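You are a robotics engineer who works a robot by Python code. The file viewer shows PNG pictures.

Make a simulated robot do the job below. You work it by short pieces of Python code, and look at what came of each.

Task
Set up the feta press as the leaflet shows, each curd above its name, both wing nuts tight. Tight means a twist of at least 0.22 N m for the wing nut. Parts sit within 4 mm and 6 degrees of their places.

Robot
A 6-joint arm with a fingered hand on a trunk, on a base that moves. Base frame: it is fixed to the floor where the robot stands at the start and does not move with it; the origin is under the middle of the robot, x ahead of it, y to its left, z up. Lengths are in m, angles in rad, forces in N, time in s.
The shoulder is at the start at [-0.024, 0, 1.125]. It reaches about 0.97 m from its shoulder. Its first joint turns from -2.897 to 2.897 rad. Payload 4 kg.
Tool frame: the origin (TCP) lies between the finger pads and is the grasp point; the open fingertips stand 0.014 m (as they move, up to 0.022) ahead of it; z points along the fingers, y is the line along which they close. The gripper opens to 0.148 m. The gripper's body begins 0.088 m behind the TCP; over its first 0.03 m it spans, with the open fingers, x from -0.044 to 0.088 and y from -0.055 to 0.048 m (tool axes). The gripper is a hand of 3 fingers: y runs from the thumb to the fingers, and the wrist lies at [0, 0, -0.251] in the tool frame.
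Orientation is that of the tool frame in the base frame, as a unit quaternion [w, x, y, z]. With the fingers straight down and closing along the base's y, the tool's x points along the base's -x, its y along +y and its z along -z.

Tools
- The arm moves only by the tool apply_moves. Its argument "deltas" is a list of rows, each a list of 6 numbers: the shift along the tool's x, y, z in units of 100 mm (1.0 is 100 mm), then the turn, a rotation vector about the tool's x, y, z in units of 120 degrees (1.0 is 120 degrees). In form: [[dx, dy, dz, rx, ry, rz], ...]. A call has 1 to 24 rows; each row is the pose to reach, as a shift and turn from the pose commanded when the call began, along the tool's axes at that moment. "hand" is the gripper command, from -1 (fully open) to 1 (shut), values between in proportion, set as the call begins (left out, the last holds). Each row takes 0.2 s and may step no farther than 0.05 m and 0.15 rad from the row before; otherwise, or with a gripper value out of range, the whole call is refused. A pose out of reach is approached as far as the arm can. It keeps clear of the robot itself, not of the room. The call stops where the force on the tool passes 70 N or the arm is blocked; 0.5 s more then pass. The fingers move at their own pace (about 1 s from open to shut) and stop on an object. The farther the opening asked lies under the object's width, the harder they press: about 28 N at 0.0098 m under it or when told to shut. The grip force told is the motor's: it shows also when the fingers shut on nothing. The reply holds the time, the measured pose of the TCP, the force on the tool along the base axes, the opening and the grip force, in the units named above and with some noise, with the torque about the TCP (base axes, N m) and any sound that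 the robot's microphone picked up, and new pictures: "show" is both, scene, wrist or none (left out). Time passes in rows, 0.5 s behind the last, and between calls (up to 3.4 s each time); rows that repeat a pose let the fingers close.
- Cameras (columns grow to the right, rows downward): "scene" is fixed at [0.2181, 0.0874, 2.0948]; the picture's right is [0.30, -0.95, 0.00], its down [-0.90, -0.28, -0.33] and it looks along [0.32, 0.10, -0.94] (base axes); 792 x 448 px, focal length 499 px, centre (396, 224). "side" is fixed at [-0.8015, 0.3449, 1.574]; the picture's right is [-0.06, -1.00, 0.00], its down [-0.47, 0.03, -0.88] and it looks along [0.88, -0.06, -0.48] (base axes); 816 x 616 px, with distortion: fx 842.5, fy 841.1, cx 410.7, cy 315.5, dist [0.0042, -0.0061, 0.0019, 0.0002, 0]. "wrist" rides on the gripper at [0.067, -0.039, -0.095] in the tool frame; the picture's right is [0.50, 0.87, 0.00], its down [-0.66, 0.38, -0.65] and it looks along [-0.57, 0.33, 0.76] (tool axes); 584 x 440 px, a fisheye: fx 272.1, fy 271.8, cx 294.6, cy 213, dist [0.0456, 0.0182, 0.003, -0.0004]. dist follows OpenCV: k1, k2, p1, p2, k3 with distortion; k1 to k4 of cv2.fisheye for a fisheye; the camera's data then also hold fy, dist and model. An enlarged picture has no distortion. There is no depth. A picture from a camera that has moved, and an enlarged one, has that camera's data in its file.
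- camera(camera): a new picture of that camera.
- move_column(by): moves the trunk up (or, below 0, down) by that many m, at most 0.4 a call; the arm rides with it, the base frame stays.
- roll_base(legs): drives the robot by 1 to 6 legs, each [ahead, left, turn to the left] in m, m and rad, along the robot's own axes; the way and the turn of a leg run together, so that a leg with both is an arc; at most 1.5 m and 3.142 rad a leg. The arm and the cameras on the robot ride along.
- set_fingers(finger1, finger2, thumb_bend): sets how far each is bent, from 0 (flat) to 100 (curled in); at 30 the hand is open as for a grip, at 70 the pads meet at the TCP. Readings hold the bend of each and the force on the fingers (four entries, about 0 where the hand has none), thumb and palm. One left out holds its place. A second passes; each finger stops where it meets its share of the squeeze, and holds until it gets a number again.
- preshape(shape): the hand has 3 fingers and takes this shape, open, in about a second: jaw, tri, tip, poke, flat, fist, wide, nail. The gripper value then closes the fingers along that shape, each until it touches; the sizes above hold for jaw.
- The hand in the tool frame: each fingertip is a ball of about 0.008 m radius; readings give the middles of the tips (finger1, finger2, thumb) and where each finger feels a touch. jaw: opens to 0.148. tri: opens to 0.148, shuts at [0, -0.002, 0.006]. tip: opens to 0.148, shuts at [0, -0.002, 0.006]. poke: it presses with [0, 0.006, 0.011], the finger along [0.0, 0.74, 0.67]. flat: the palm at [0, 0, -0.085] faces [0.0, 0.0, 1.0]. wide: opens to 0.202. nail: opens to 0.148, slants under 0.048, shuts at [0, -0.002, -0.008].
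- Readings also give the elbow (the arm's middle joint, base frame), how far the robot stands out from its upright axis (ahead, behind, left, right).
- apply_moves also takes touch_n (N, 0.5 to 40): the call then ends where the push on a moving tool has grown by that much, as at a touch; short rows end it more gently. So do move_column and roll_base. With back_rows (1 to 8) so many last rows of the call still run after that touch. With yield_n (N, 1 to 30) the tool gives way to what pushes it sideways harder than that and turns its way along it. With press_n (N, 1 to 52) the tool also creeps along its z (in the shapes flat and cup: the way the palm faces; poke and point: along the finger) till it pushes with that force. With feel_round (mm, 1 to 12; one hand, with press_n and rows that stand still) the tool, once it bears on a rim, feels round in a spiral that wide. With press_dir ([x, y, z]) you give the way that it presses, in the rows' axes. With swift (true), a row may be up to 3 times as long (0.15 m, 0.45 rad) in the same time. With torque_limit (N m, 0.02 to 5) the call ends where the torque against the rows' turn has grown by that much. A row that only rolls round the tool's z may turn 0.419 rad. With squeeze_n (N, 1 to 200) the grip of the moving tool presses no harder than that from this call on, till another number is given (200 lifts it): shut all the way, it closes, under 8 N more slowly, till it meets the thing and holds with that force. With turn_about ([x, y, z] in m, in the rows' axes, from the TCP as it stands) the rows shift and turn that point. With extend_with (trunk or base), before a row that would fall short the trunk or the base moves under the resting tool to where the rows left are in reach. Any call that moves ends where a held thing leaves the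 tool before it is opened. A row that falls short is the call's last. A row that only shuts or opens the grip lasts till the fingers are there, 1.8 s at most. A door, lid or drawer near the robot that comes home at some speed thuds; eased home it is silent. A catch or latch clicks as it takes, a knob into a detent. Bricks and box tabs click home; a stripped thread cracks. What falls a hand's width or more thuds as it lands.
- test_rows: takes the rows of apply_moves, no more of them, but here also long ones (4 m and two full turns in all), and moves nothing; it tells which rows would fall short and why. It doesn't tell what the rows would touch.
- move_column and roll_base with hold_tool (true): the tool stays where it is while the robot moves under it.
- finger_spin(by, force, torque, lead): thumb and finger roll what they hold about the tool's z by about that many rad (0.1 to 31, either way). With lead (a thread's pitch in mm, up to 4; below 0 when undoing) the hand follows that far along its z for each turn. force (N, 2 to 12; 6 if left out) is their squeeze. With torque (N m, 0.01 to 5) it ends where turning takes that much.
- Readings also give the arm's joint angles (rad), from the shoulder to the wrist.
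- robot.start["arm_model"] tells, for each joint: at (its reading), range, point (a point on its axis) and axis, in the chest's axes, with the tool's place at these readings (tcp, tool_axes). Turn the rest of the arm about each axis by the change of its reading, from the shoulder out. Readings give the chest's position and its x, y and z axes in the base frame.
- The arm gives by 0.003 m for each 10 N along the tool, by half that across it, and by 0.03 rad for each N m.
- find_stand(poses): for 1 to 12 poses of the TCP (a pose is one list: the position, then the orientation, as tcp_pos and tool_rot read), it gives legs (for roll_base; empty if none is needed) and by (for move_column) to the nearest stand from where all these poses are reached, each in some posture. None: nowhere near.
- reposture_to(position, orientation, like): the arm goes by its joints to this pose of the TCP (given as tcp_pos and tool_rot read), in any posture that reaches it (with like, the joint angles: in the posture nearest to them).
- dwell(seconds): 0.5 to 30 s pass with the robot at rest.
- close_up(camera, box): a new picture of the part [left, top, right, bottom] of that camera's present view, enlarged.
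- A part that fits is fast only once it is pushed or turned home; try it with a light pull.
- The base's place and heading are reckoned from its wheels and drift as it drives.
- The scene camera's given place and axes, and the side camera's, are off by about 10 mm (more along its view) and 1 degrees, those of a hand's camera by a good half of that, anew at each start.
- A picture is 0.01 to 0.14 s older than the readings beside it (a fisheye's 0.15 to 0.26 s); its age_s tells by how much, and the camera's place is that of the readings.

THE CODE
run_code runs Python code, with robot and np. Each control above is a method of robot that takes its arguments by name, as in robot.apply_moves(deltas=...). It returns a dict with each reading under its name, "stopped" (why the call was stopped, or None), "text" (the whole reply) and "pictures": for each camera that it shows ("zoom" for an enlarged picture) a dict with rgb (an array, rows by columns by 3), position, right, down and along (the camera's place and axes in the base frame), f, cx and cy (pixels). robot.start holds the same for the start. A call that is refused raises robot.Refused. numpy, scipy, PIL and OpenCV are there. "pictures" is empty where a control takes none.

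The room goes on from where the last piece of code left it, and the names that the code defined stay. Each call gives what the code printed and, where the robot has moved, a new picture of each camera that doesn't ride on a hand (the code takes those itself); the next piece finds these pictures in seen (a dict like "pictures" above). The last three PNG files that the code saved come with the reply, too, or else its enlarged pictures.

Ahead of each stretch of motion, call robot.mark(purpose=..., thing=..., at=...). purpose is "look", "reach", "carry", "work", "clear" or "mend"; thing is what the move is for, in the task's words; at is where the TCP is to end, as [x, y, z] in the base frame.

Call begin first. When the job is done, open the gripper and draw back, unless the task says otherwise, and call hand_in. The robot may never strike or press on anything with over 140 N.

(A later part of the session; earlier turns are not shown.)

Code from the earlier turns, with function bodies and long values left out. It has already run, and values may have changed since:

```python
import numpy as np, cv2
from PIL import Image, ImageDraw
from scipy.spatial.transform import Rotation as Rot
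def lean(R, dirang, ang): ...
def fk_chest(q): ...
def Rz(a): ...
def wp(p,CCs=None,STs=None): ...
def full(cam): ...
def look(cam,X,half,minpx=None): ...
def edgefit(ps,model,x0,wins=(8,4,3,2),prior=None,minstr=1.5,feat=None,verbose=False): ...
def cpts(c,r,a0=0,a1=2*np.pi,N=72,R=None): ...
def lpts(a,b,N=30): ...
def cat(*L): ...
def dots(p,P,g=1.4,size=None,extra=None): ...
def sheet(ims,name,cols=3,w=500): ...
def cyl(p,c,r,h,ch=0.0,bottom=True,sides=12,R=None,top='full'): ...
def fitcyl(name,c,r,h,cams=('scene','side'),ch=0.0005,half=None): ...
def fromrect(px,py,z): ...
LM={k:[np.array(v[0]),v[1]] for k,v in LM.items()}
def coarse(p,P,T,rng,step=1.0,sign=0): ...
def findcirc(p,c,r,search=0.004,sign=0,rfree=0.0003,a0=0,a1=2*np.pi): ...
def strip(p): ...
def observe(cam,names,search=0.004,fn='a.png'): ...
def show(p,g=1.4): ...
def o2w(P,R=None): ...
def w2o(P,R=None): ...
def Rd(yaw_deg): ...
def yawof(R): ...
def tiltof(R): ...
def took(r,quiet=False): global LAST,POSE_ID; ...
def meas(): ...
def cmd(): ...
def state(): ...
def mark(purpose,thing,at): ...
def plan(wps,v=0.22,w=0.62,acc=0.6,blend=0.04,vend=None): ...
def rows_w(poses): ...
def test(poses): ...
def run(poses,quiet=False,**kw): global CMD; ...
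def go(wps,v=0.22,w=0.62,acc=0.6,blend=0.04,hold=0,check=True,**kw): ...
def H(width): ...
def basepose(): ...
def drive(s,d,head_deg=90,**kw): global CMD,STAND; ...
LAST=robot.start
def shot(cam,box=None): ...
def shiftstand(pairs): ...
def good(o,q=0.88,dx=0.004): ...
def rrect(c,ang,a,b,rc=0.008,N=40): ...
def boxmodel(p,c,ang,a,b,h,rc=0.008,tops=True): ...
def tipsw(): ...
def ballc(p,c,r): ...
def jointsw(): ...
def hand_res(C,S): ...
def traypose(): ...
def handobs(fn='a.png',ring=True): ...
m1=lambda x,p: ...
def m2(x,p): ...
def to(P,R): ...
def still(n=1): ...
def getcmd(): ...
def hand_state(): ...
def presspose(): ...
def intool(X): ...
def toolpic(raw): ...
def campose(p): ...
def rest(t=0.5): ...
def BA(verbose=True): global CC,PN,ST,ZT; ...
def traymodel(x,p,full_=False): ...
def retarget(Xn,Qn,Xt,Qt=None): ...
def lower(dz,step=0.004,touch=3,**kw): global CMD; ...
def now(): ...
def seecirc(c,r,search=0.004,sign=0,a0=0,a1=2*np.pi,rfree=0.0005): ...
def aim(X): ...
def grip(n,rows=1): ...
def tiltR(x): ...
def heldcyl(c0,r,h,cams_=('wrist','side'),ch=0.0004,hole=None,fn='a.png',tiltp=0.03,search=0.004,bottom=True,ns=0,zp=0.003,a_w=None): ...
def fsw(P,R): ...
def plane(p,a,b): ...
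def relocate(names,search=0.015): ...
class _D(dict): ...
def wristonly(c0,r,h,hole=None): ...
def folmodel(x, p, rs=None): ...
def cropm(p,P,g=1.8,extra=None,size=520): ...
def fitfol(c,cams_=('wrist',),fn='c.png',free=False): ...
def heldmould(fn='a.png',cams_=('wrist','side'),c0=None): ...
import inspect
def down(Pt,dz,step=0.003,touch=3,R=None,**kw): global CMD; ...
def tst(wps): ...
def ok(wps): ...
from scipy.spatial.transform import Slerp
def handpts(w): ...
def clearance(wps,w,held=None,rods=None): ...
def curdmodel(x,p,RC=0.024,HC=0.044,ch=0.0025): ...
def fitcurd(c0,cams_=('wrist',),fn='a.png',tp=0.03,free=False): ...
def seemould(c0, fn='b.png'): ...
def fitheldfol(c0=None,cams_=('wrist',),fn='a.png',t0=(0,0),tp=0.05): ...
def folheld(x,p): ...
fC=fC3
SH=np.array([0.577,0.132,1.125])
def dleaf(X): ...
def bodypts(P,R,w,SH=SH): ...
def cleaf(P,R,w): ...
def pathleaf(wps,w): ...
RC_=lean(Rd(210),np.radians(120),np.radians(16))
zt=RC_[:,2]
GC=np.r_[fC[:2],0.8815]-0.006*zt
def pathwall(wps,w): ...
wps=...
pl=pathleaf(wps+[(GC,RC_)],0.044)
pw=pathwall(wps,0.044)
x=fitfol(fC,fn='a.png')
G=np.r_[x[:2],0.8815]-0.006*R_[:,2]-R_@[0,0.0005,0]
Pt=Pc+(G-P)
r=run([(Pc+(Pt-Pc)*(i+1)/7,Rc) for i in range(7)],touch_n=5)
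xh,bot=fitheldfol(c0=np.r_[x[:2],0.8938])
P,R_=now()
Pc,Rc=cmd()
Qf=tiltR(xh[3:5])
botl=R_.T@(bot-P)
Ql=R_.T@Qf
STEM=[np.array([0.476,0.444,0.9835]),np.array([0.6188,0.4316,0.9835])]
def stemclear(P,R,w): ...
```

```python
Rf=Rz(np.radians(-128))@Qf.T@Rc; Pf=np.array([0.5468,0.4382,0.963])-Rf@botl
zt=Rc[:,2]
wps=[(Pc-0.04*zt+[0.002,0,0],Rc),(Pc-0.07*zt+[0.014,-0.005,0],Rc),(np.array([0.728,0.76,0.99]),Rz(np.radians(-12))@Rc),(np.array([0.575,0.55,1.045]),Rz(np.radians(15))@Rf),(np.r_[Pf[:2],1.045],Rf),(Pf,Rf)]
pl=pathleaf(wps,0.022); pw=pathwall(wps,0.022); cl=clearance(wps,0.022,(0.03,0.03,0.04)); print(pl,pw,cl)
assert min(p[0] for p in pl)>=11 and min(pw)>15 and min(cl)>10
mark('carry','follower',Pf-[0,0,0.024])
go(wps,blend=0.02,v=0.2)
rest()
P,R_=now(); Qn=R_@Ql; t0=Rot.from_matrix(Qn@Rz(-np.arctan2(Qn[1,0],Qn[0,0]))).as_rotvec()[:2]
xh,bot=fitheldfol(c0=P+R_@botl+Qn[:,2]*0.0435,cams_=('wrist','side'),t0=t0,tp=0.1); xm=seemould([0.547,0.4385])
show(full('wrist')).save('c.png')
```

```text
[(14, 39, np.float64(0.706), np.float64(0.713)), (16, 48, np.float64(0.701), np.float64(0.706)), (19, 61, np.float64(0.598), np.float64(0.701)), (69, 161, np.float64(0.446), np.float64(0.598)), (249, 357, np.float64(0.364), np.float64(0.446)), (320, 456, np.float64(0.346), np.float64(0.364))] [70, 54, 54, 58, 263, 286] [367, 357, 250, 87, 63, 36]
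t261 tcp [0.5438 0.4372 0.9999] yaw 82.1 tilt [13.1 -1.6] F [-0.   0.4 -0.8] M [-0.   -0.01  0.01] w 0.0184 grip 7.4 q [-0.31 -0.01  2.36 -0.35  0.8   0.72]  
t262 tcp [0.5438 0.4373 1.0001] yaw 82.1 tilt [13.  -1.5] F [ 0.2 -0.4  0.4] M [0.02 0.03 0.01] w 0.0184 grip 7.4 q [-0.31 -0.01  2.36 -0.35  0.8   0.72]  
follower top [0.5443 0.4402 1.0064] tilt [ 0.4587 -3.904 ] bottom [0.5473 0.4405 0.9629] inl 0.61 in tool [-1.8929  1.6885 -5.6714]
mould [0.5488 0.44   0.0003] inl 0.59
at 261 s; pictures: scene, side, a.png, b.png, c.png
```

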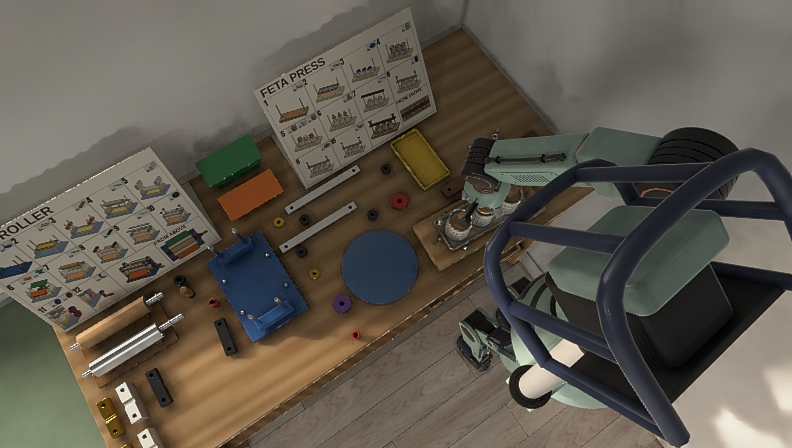

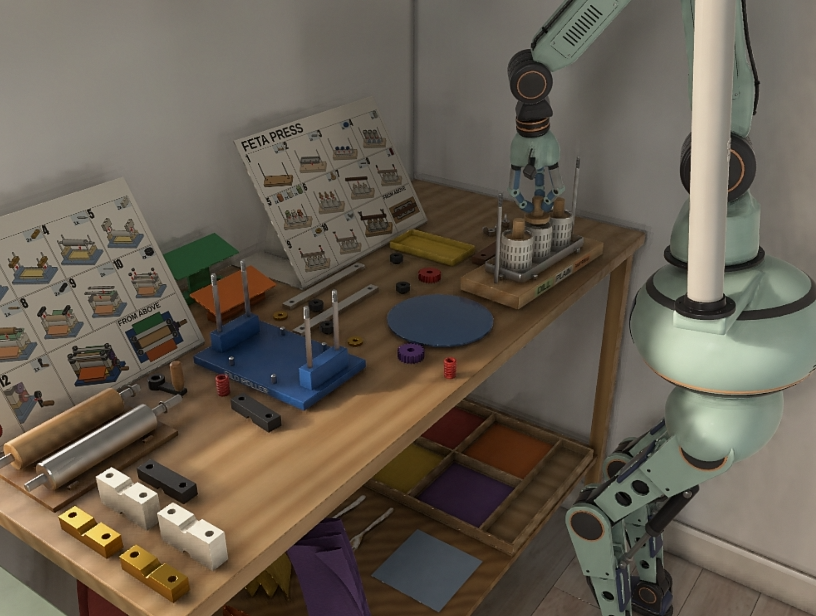

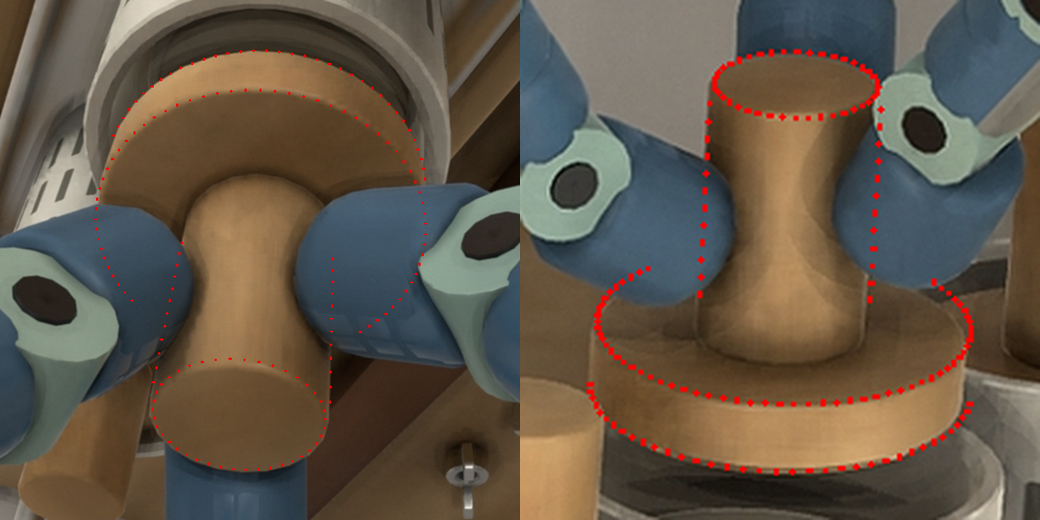

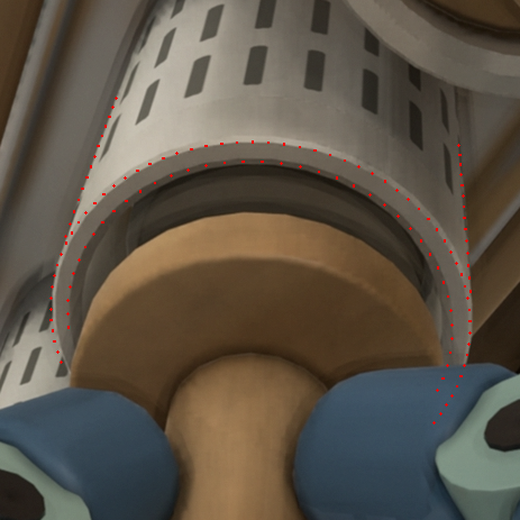

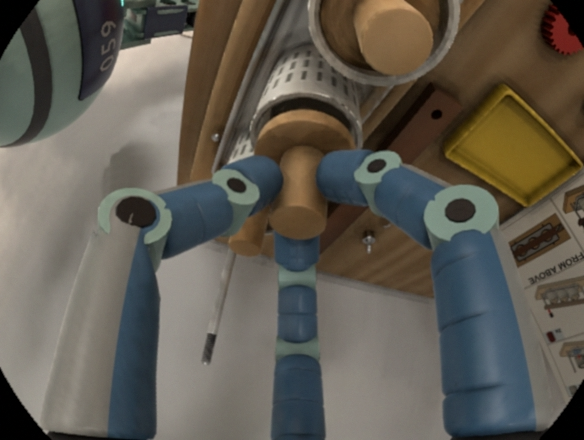

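```python
Q=tiltR(xh[3:5]*0.9)
Pt,Rt=retarget(bot,Q,np.r_[xm[:2],0.958],np.eye(3)); print(Pt-cmd()[0],tiltof(Rt))
poses=[(Pt,Rt)]+[(Pt-[0,0,0.003*(i+1)],Rt) for i in range(7)]
r=run(poses,touch_n=2.5)
if r['stopped']:
    g=o2w(*getcmd()); CMD=w2o(*g); print(g[0],Pt)
rest(); P,R_=now(); xh,bot=fitheldfol(c0=P+R_@np.array([-0.0019,0.0017,-0.0057]),cams_=('wrist','side')); hand_state()
show(look('side',[0.546,0.438,0.965],0.05)).save('b.png')
```

```text
[ 0.0038 -0.0002 -0.0048] [ 9.6415 -2.1498]
t264 tcp [0.5475 0.437  0.9754] yaw 82.2 tilt [ 9.8 -1.9] F [-0.3  0.2  0.6] M [-0.02 -0.01  0.  ] w 0.0188 grip 7.6 q [-0.25  0.03  2.39 -0.3   0.69  0.63] STOP: stopped in row 8: the force on the tool changed by as much as was asked; the commanded pose now lies on the row's line, as far along as the tool got 
[0.5485 0.4365 0.9758] [0.5483 0.4362 0.9959]
t264 tcp [0.5475 0.437  0.9754] yaw 82.2 tilt [ 9.8 -1.9] F [-0.6 -0.7  1.3] M [0.   0.01 0.02] w 0.0188 grip 8.7 q [-0.25  0.03  2.39 -0.3   0.69  0.63]  
follower top [0.5476 0.4394 0.9834] tilt [ 0.0588 -2.0778] bottom [0.5492 0.4394 0.9398] inl 0.48 in tool [-0.6907  0.7524 -7.7682]
tips [[0.0148, 0.0091, 0.0042], [-0.0147, 0.008, 0.005], [-0.0004, -0.0143, 0.0061]] forces [7.3, 6.2, 0.1, 0.1, 7.4, 0.0] touch [[0.0112, 0.0064, 0.0051], [-0.0099, 0.0067, 0.0043], [0.0, -0.0089, 0.0053]]
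at 264 s; pictures: scene, side, a.png, b.png
```

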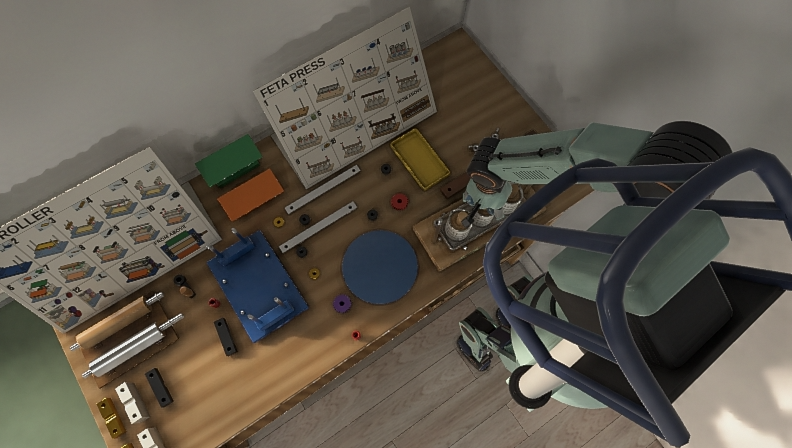

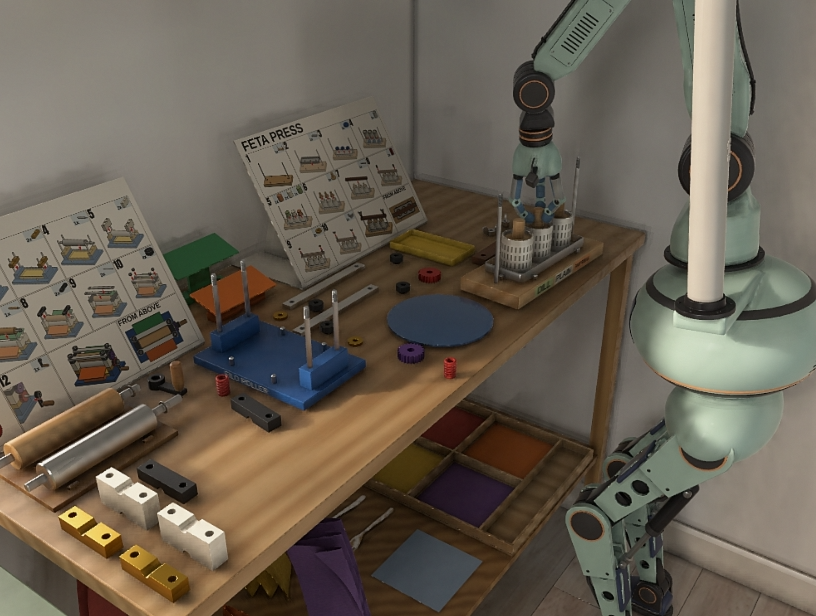

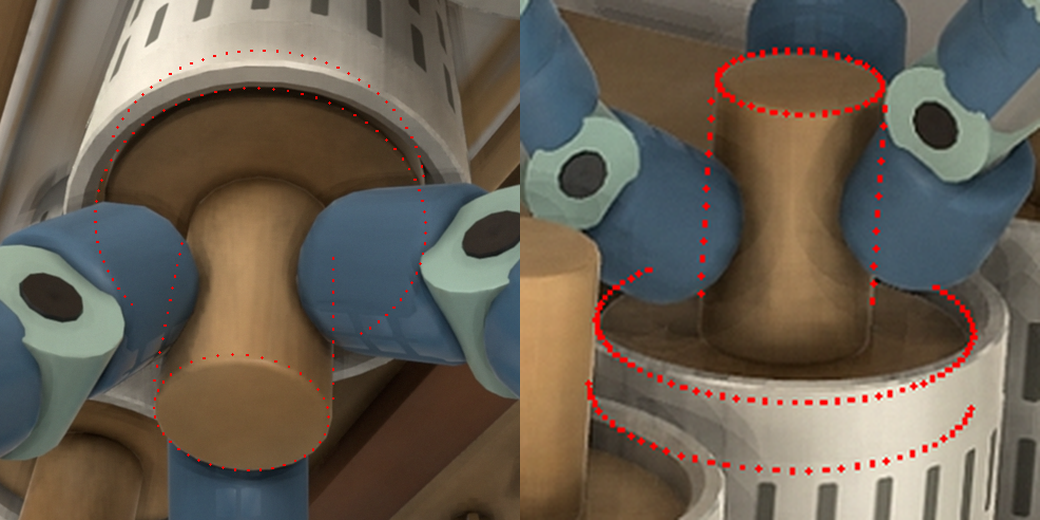

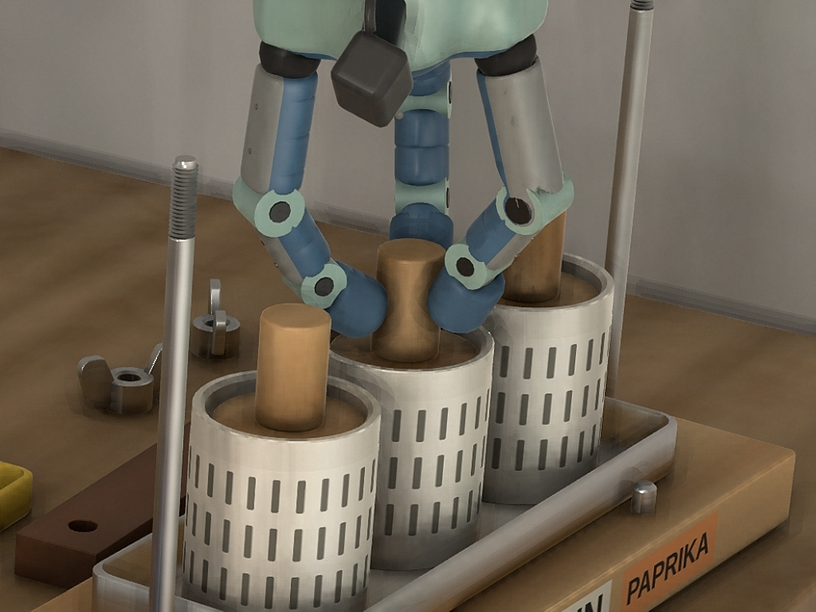

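```python
a=shot('scene',[355,55,440,135]); b=shot('scene',[290,100,400,185])
show(a,1.6).save('a.png'); show(b,1.6).save('b.png')
print(LM['barL'],LM['barR'],np.linalg.norm(LM['barL'][0]-LM['barR'][0]),np.linalg.norm(LM['rL'][0]-LM['rR'][0]))
show(look('side',[0.67,0.546,0.865],0.07),1.6).save('c.png')
```

```text
[array([0.5309, 0.546 , 0.8653]), 0.005] [array([0.8068, 0.5438, 0.8652]), 0.005] 0.27583347042408696 0.275570190499106
at 264 s; pictures: a.png, b.png, c.png
```

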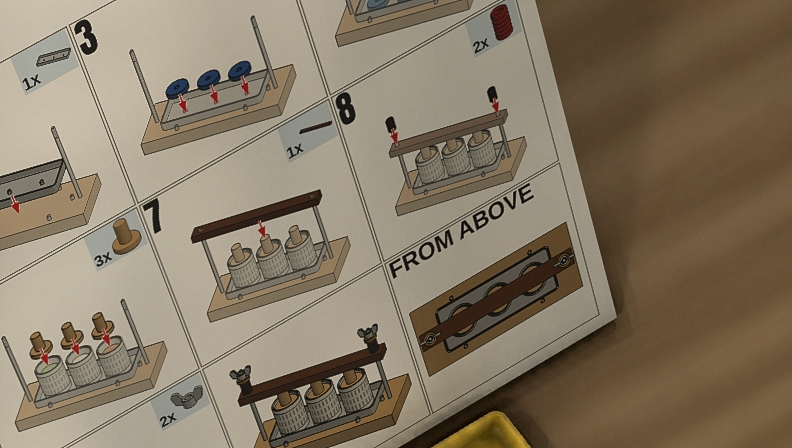

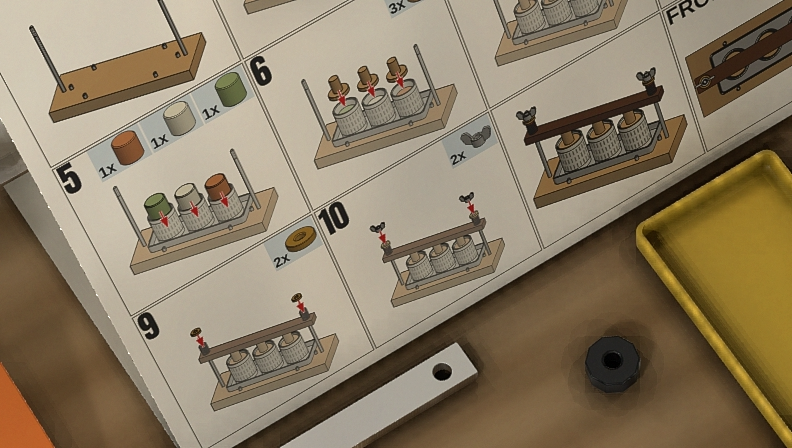

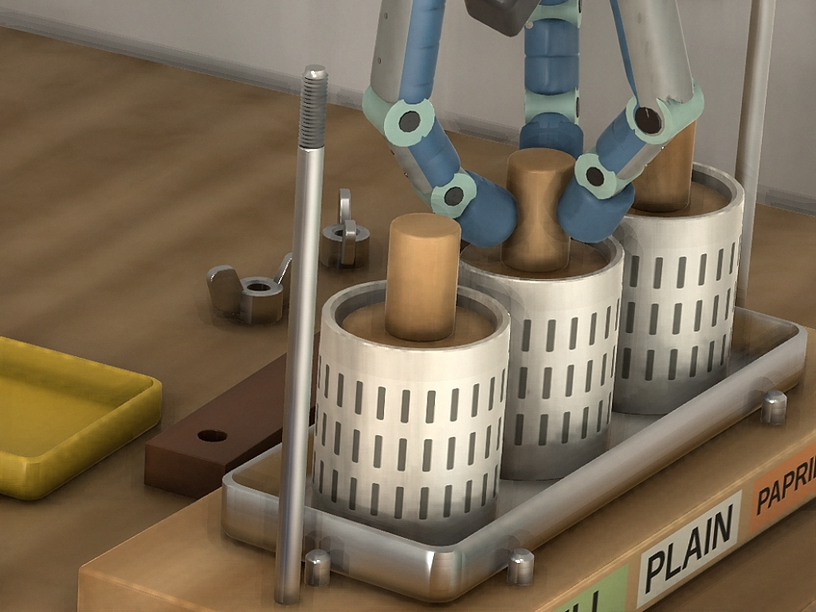

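```python
STEM=[np.array([0.476,0.444,0.9835]),np.array([0.5485,0.4395,0.9835]),np.array([0.6188,0.4316,0.9835])]
def pathstem(wps,w,skip=()):
    W=[cmd()]+list(wps); out=[]; Hp=handpts(w)
    for (P0,R0),(P1,R1) in zip(W[:-1],W[1:]):
        sl=Slerp([0,1],Rot.from_matrix([R0,R1])); m=9
        for t in np.linspace(0,1,20):
            X=np.array(P0)*(1-t)+np.array(P1)*t+Hp[:,:3]@sl(t).as_matrix().T
            for i,s_ in enumerate(STEM):
                dd=np.hypot(*(X[:,:2]-s_[:2]).T)
                if i not in skip: m=min(m,(np.hypot(np.maximum(0,dd-0.011),np.maximum(0,X[:,2]-s_[2]))-Hp[:,3]).min())
                m=min(m,(np.hypot(np.maximum(0,dd-0.03),np.maximum(0,X[:,2]-0.9525))-Hp[:,3]).min())
        out.append(round(m*1e3))
    return out
Pc,Rc=cmd(); bc=(LM['barL'][0]+LM['barR'][0])/2; R=Rd(89.6)
Gb=np.r_[bc[:2]+[-0.001,0.0095],0.8655]
wps=[(Pc+[0,0,0.05],Rc),(np.array([0.59,0.53,1.035]),Rd(87)),(np.r_[Gb[:2],0.995],R),(np.r_[Gb[:2],0.905],R)]
print(clearance(wps+[(Gb,R)],0.064),pathstem(wps+[(Gb,R)],0.064),pathstem(wps[:1],0.04,skip=(1,)))
mark('clear','follower',Pc+[0,0,0.05])
run(still(1),hand=H(0.038))
mark('reach','bar',Gb)
go(wps,blend=0.025)
rest()
o=observe('wrist',['barL','barR','nA','nB','pBR','gR'],fn='a.png')
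show(full('wrist'),1.6).resize((1168,880),Image.LANCZOS).save('b.png')
show(look('side',[0.546,0.438,0.965],0.09)).save('c.png')
```

```text
[34, 61, 46, 46, 46] [3, 30, 51, 31, 31] [3]
t266 tcp [0.5475 0.437  0.9751] yaw 82.2 tilt [ 9.8 -1.9] F [ 0.5 -0.3  0.2] M [-0.03  0.   -0.03] w 0.0397 grip 0.1 q [-0.25  0.03  2.39 -0.3   0.69  0.63]  
t268 tcp [0.6692 0.554  0.9059] yaw 89.5 tilt [0.1 0. ] F [-0.4  0.5 -0.1] M [-0.01 -0.01  0.01] w 0.0397 grip 0.0 q [ 0.21  0.39  2.08  0.05  0.54 -0.24]  
t268 tcp [0.6692 0.5537 0.9062] yaw 89.5 tilt [0.1 0.1] F [-0.3 -0.3  0.6] M [0.   0.   0.01] w 0.0397 grip 0.1 q [ 0.21  0.39  2.08  0.05  0.54 -0.24]
at 268 s; pictures: scene, side, a.png, b.png, c.png
```

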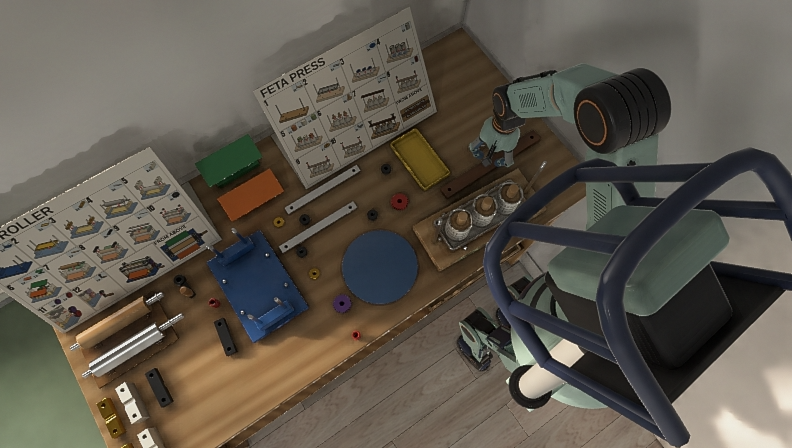

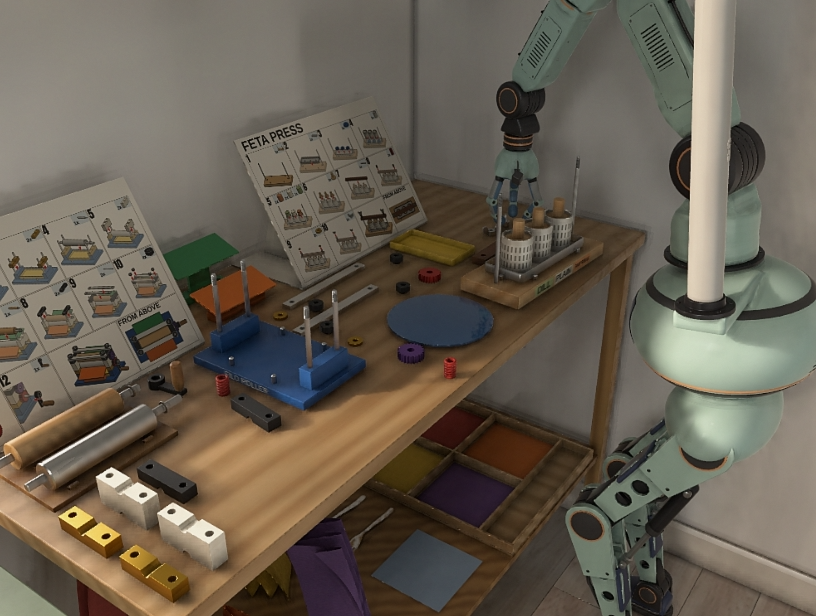

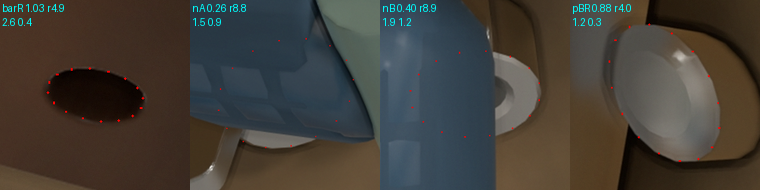

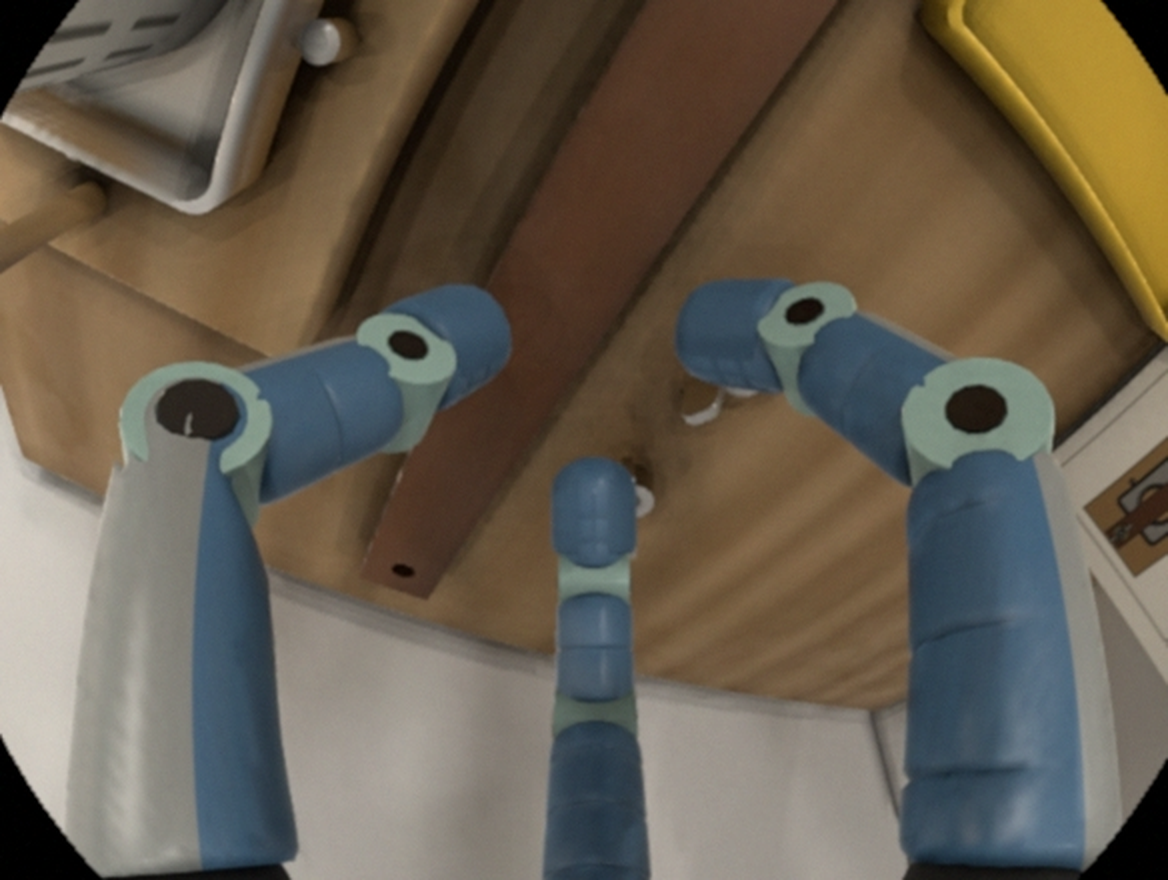

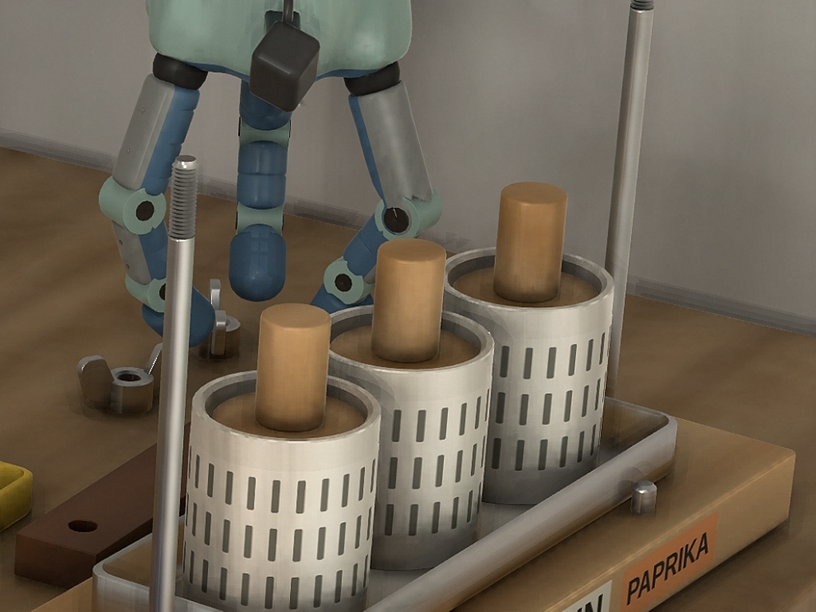

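```python
def barmodel(x,p,dims=None,holes=True):
    L_,W_,T_=dims or BAR; c=x[:3]; Q=Rz(x[3])@Rot.from_rotvec([x[4],x[5],0]).as_matrix(); u,v,z=Q.T
    cam=Q.T@(p['position']-c); L=[]
    for sg in (-1,1):
        L.append(lpts(c-u*L_/2*0.98+sg*v*W_/2,c+u*L_/2*0.98+sg*v*W_/2,70))
        if sg*cam[1]>W_/2: L.append(lpts(c-u*L_/2*0.98+sg*v*W_/2-z*T_,c+u*L_/2*0.98+sg*v*W_/2-z*T_,70))
        L.append(lpts(c+sg*u*L_/2-v*W_*0.42,c+sg*u*L_/2+v*W_*0.42,12))
        if sg*cam[0]>L_/2: L.append(lpts(c+sg*u*L_/2-v*W_*0.42-z*T_,c+sg*u*L_/2+v*W_*0.42-z*T_,12))
        if holes: L.append(cpts(c+sg*u*0.138,0.005,N=30,R=Q))
    return cat(*L)
BAR=(0.31,0.030,0.016)
ps=[wp(look('wrist',[0.62,0.545,0.86],0.05)),wp(look('wrist',[0.79,0.545,0.86],0.04)),wp(look('side',[0.54,0.546,0.86],0.05)),wp(look('scene',[0.55,0.546,0.86],0.05)),wp(look('scene',[0.79,0.546,0.86],0.05))]
m=lambda x,p: barmodel(np.r_[x[:4],0,0],p,tuple(x[4:7]))
x,inf=edgefit(ps,m,np.r_[bc,np.radians(-0.46),BAR],wins=(14,9,6,4,3,2),prior=[.003,.003,.002,.02,.01,.003,.002],minstr=1.0)
print(x,np.degrees(x[3]),inf['inl'])
sheet([dots(p,m(x,p)[0],1.6) for p in ps],'a.png',3,520)
```

```text
[ 0.6689  0.545   0.8651 -0.0068  0.312   0.0318  0.0158] -0.3889774755191208 0.3791500664010624
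at 268 s; pictures: a.png
```

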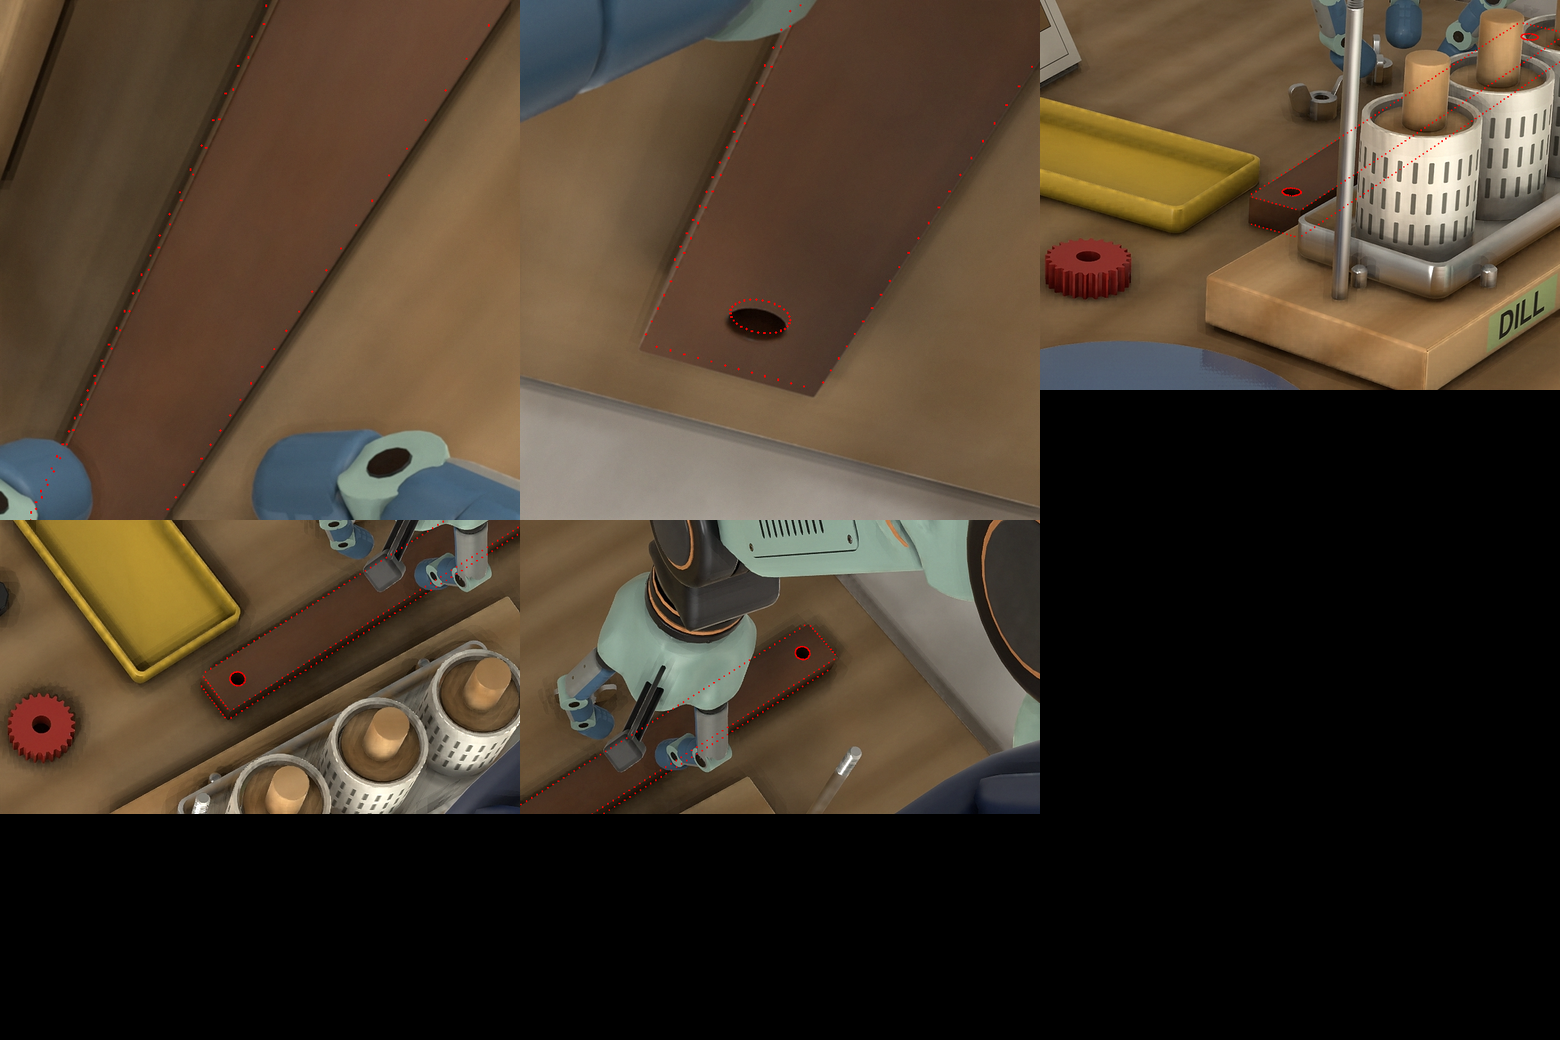

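```python
BAR=(0.312,0.032,0.016)
Pc,Rc=cmd(); P,R_=now()
G=np.r_[0.6689+0.0005,0.545+0.0085,0.8662]
Pt=Pc+(G-P); print(P,Pt)
mark('reach','bar',Pt)
N=8
r=run([(np.r_[Pt[:2],Pc[2]+(Pt[2]-Pc[2])*(i+1)/N],Rc) for i in range(N)],touch_n=4,hand=H(0.068))
if r['stopped']:
    g=o2w(*getcmd())[0]; CMD=w2o(np.r_[Pt[:2],g[2]],Rc)
assert meas()[0][2]<0.869
show(look('wrist',[0.68,0.555,0.86],0.07),1.6).save('a.png')
grip(18)
rest(); show(full('wrist'),1.6).save('b.png')
```

```text
[0.6689 0.5555 0.9067] [0.6683 0.5524 0.8645]
t270 tcp [0.6677 0.5538 0.8655] yaw 89.5 tilt [0.1 0.1] F [-0.2 -0.1  0.6] M [ 0.02  0.02 -0.02] w 0.0687 grip 0.1 q [ 0.21  0.48  2.09  0.06  0.44 -0.25]  
t273 tcp [0.6692 0.554  0.8652] yaw 89.5 tilt [0.2 0.2] F [ 0.5 -0.3 -0.4] M [-0.01  0.01 -0.01] w 0.0352 grip 18.3 q [ 0.21  0.48  2.09  0.06  0.44 -0.25]  
tips [[0.0045, 0.0085, 0.0033], [-0.0077, 0.009, 0.0007], [0.0012, -0.0339, 0.0067]] forces [14.5, 11.2, 0.0, 0.0, 18.0, 0.0] touch [[0.0023, 0.0049, 0.0037], [-0.0058, 0.0052, 0.0022], [0.0004, -0.0285, 0.0042]]
t274 tcp [0.6692 0.5541 0.8653] yaw 89.5 tilt [0.  0.3] F [-0.   0.5 -0.1] M [ 0.03 -0.03  0.01] w 0.035 grip 17.8 q [ 0.21  0.48  2.09  0.06  0.44 -0.25]
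at 274 s; pictures: scene, side, a.png, b.png
```

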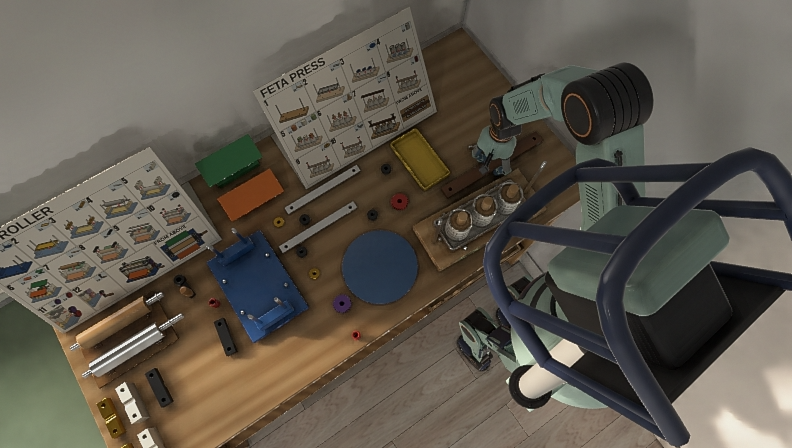

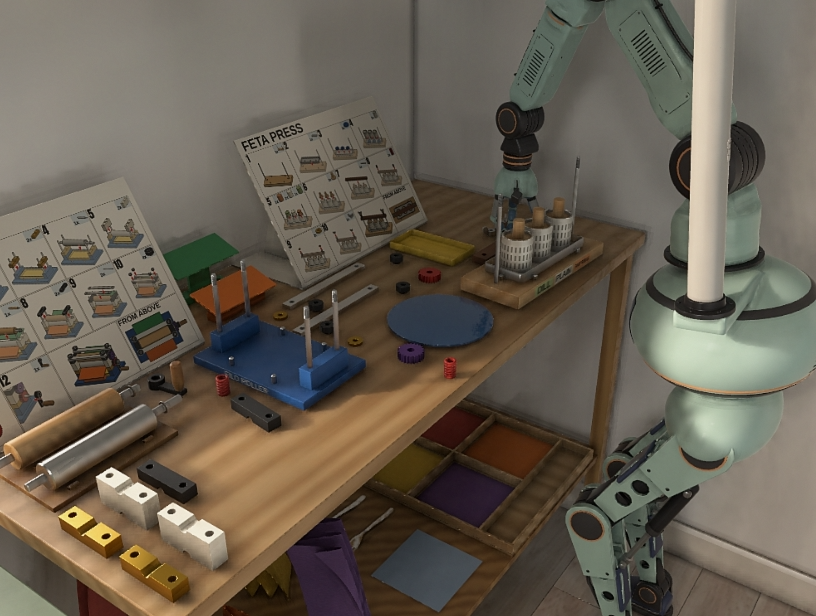

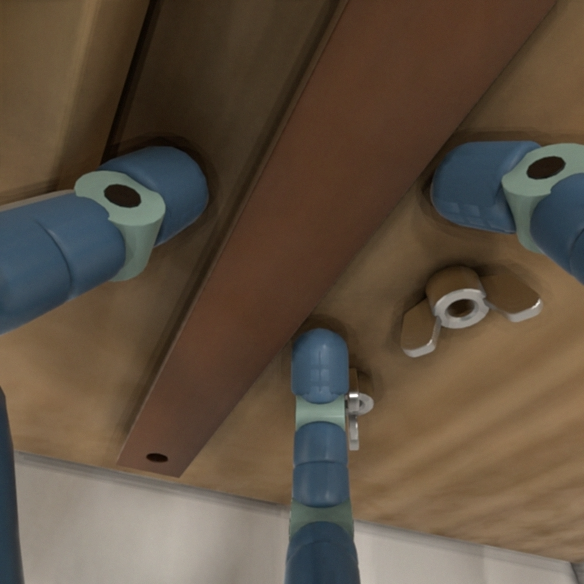

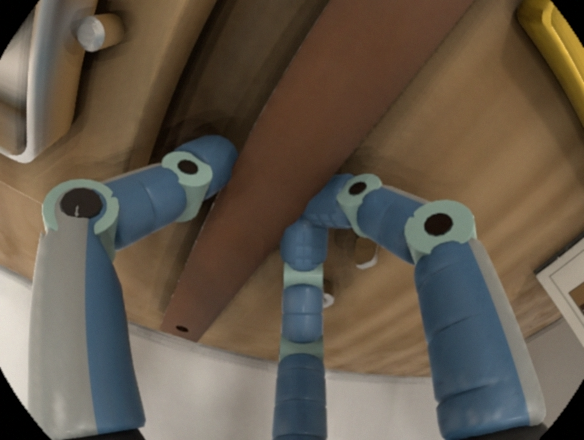

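```python
print(LAST['bend'],LAST['fingertips'],LAST['finger forces'],now()[0]); print(robot.start['bend'],robot.start['fingertips'])
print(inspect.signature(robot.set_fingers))
import dis
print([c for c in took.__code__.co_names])
show(look('scene',[0.67,0.55,0.87],0.05),1.6).save('a.png')
```

```text
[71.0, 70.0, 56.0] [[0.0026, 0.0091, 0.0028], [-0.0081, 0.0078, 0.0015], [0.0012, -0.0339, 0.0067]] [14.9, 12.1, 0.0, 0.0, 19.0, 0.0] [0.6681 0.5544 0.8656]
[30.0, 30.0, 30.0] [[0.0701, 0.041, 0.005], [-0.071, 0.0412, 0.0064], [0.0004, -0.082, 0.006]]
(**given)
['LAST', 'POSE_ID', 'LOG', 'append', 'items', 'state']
at 274 s; pictures: a.png
```

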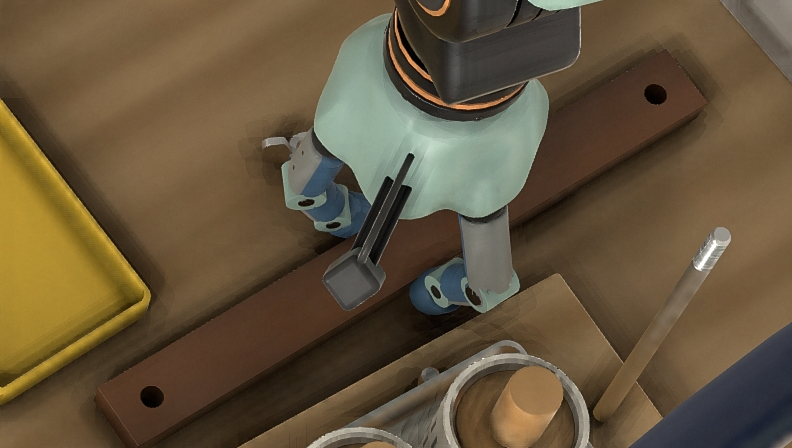

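```python
mark('mend','bar',cmd()[0])
r=took(robot.set_fingers(finger1=56,finger2=56,thumb_bend=54)); hand_state(); print(LAST['bend'])
r=took(robot.set_fingers(thumb_bend=70)); hand_state(); print(LAST['bend']); print(r['text'][:600])
show(full('wrist'),1.6).save('b.png')
show(look('scene',[0.67,0.55,0.87],0.05),1.6).save('a.png')
```

```text
t275 tcp [0.6691 0.5541 0.8654] yaw 89.5 tilt [0.  0.3] F [ 0.5 -1.1  0. ] M [0.   0.03 0.  ] w 0.0446 grip 0.1 q [ 0.21  0.48  2.09  0.06  0.44 -0.25]  
tips [[0.0257, 0.0141, 0.0059], [-0.0287, 0.0164, 0.0057], [-0.0005, -0.0377, 0.006]] forces [0.0, 0.1, 0.1, 0.0, 0.1, 0.1] touch None
[58.0, 56.0, 54.0]
t276 tcp [0.6681 0.5509 0.8701] yaw 89.5 tilt [ 0.1 -0.7] F [ 0.1 -5.8 14.3] M [-0.54  0.02  0.  ] w 0.0394 grip 8.7 q [ 0.21  0.47  2.08  0.05  0.47 -0.24]  
tips [[0.0291, 0.0176, 0.0064], [-0.0299, 0.0167, 0.006], [0.0, -0.0263, 0.0126]] forces [1.5, 0.6, 0.0, 0.0, 15.5, 0.0] touch [[0.029, 0.0122, 0.0061], [-0.0295, 0.01, 0.0058], [0.0005, -0.0287, 0.0193]]
[56.0, 56.0, 66.0]
t: 276.5
tcp_pos: [0.8642, 0.0019, 0.8701]
tool_rot: [-0.001, 0.346, 0.938, -0.006]
wrist_force: [-3.6, -4.5, 14.3]
mean force: [-2.17, -2.59, 8.67]
moment: [-0.4, 0.36, 0.0]
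width: 0.0394
finger_force: 8.7
shape: fingers
bend: [56.0, 56.0, 66.0]
finger forces: [1.5, 0.6, 0.0, 0.0, 15.5, 0.0]
fingertips: [[0.0291, 0.0176, 0.0064], [-0.0299, 0.0167, 0.006], [0.0, -0.0263, 0.0126]]
touch: [[0.029, 0.0122, 0.0061], [-0.0295, 0.01, 0.0058], [0.0005, -0.0287, 0.0193]]
joint angles: [0.211, 0.471, 0.0, 2.082, 0.052, 0.473, -0.241]
elbow: [0.711, -0.1028, 1.4113]
trunk travel left (down, up): [-0.275
at 276 s; pictures: scene, side, b.png, a.png
```

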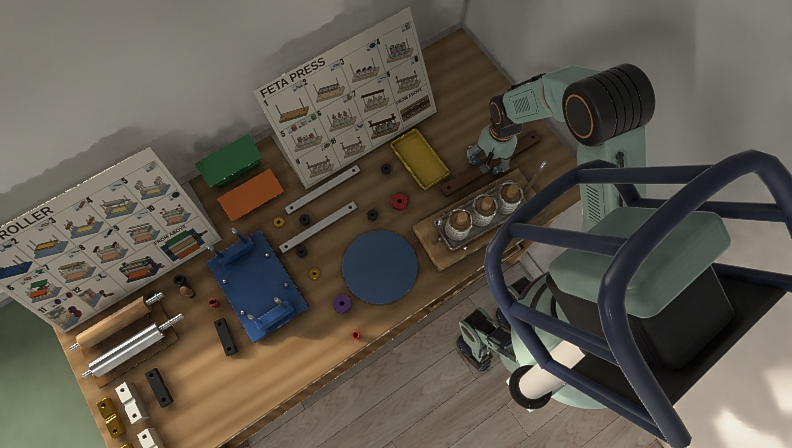

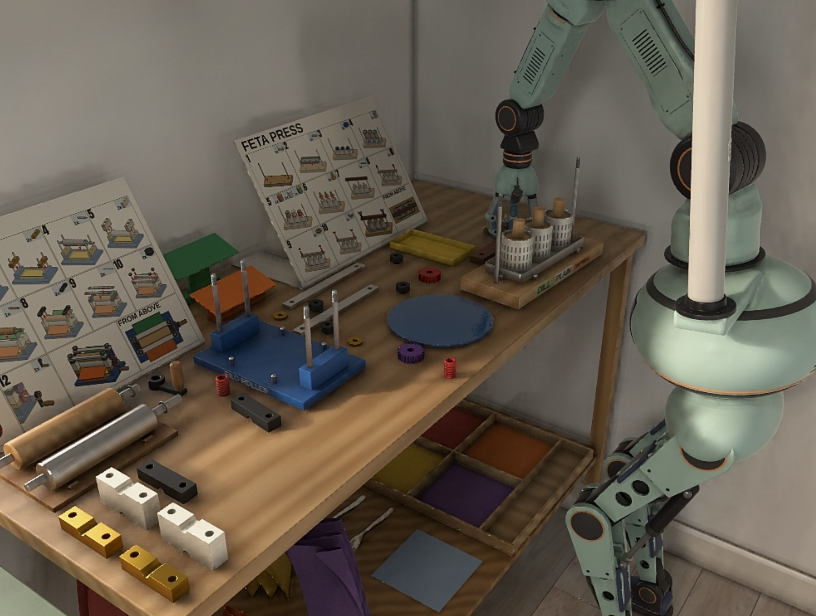

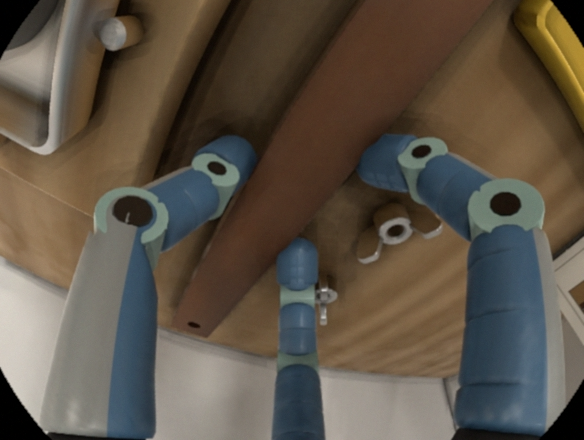

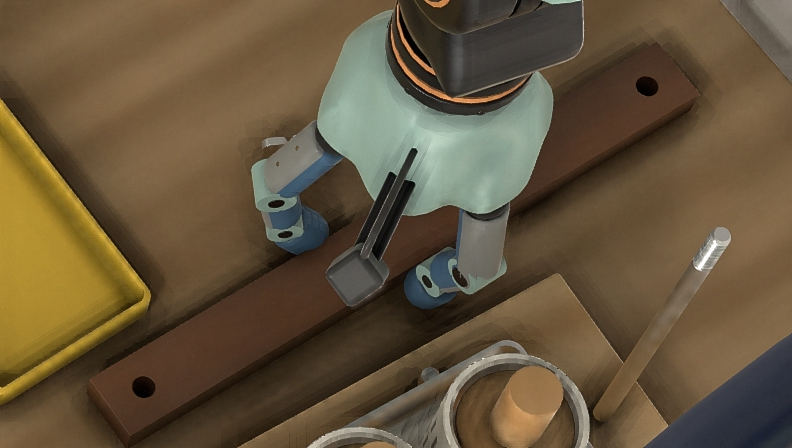

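```python
r=took(robot.set_fingers(thumb_bend=60.5)); hand_state(); print(LAST['bend'],LAST['mean force'],now()[0])
show(full('wrist'),1.6).save('b.png')
```

```text
t278 tcp [0.6692 0.5519 0.8701] yaw 89.5 tilt [ 0.1 -0.6] F [ 0.7 -2.3 13.5] M [-0.64  0.03 -0.03] w 0.0512 grip 6.6 q [ 0.21  0.47  2.08  0.05  0.47 -0.24]  
tips [[0.0293, 0.0167, 0.0057], [-0.0289, 0.0165, 0.0052], [-0.0007, -0.0413, 0.0121]] forces [0.1, 0.0, 0.0, 0.0, 13.4, 0.1] touch [None, None, [-0.0004, -0.0464, 0.0202]]
[56.0, 56.0, 60.0] [-0.31, 0.09, 8.93] [0.6687 0.553  0.8708]
at 278 s; pictures: scene, side, b.png
```

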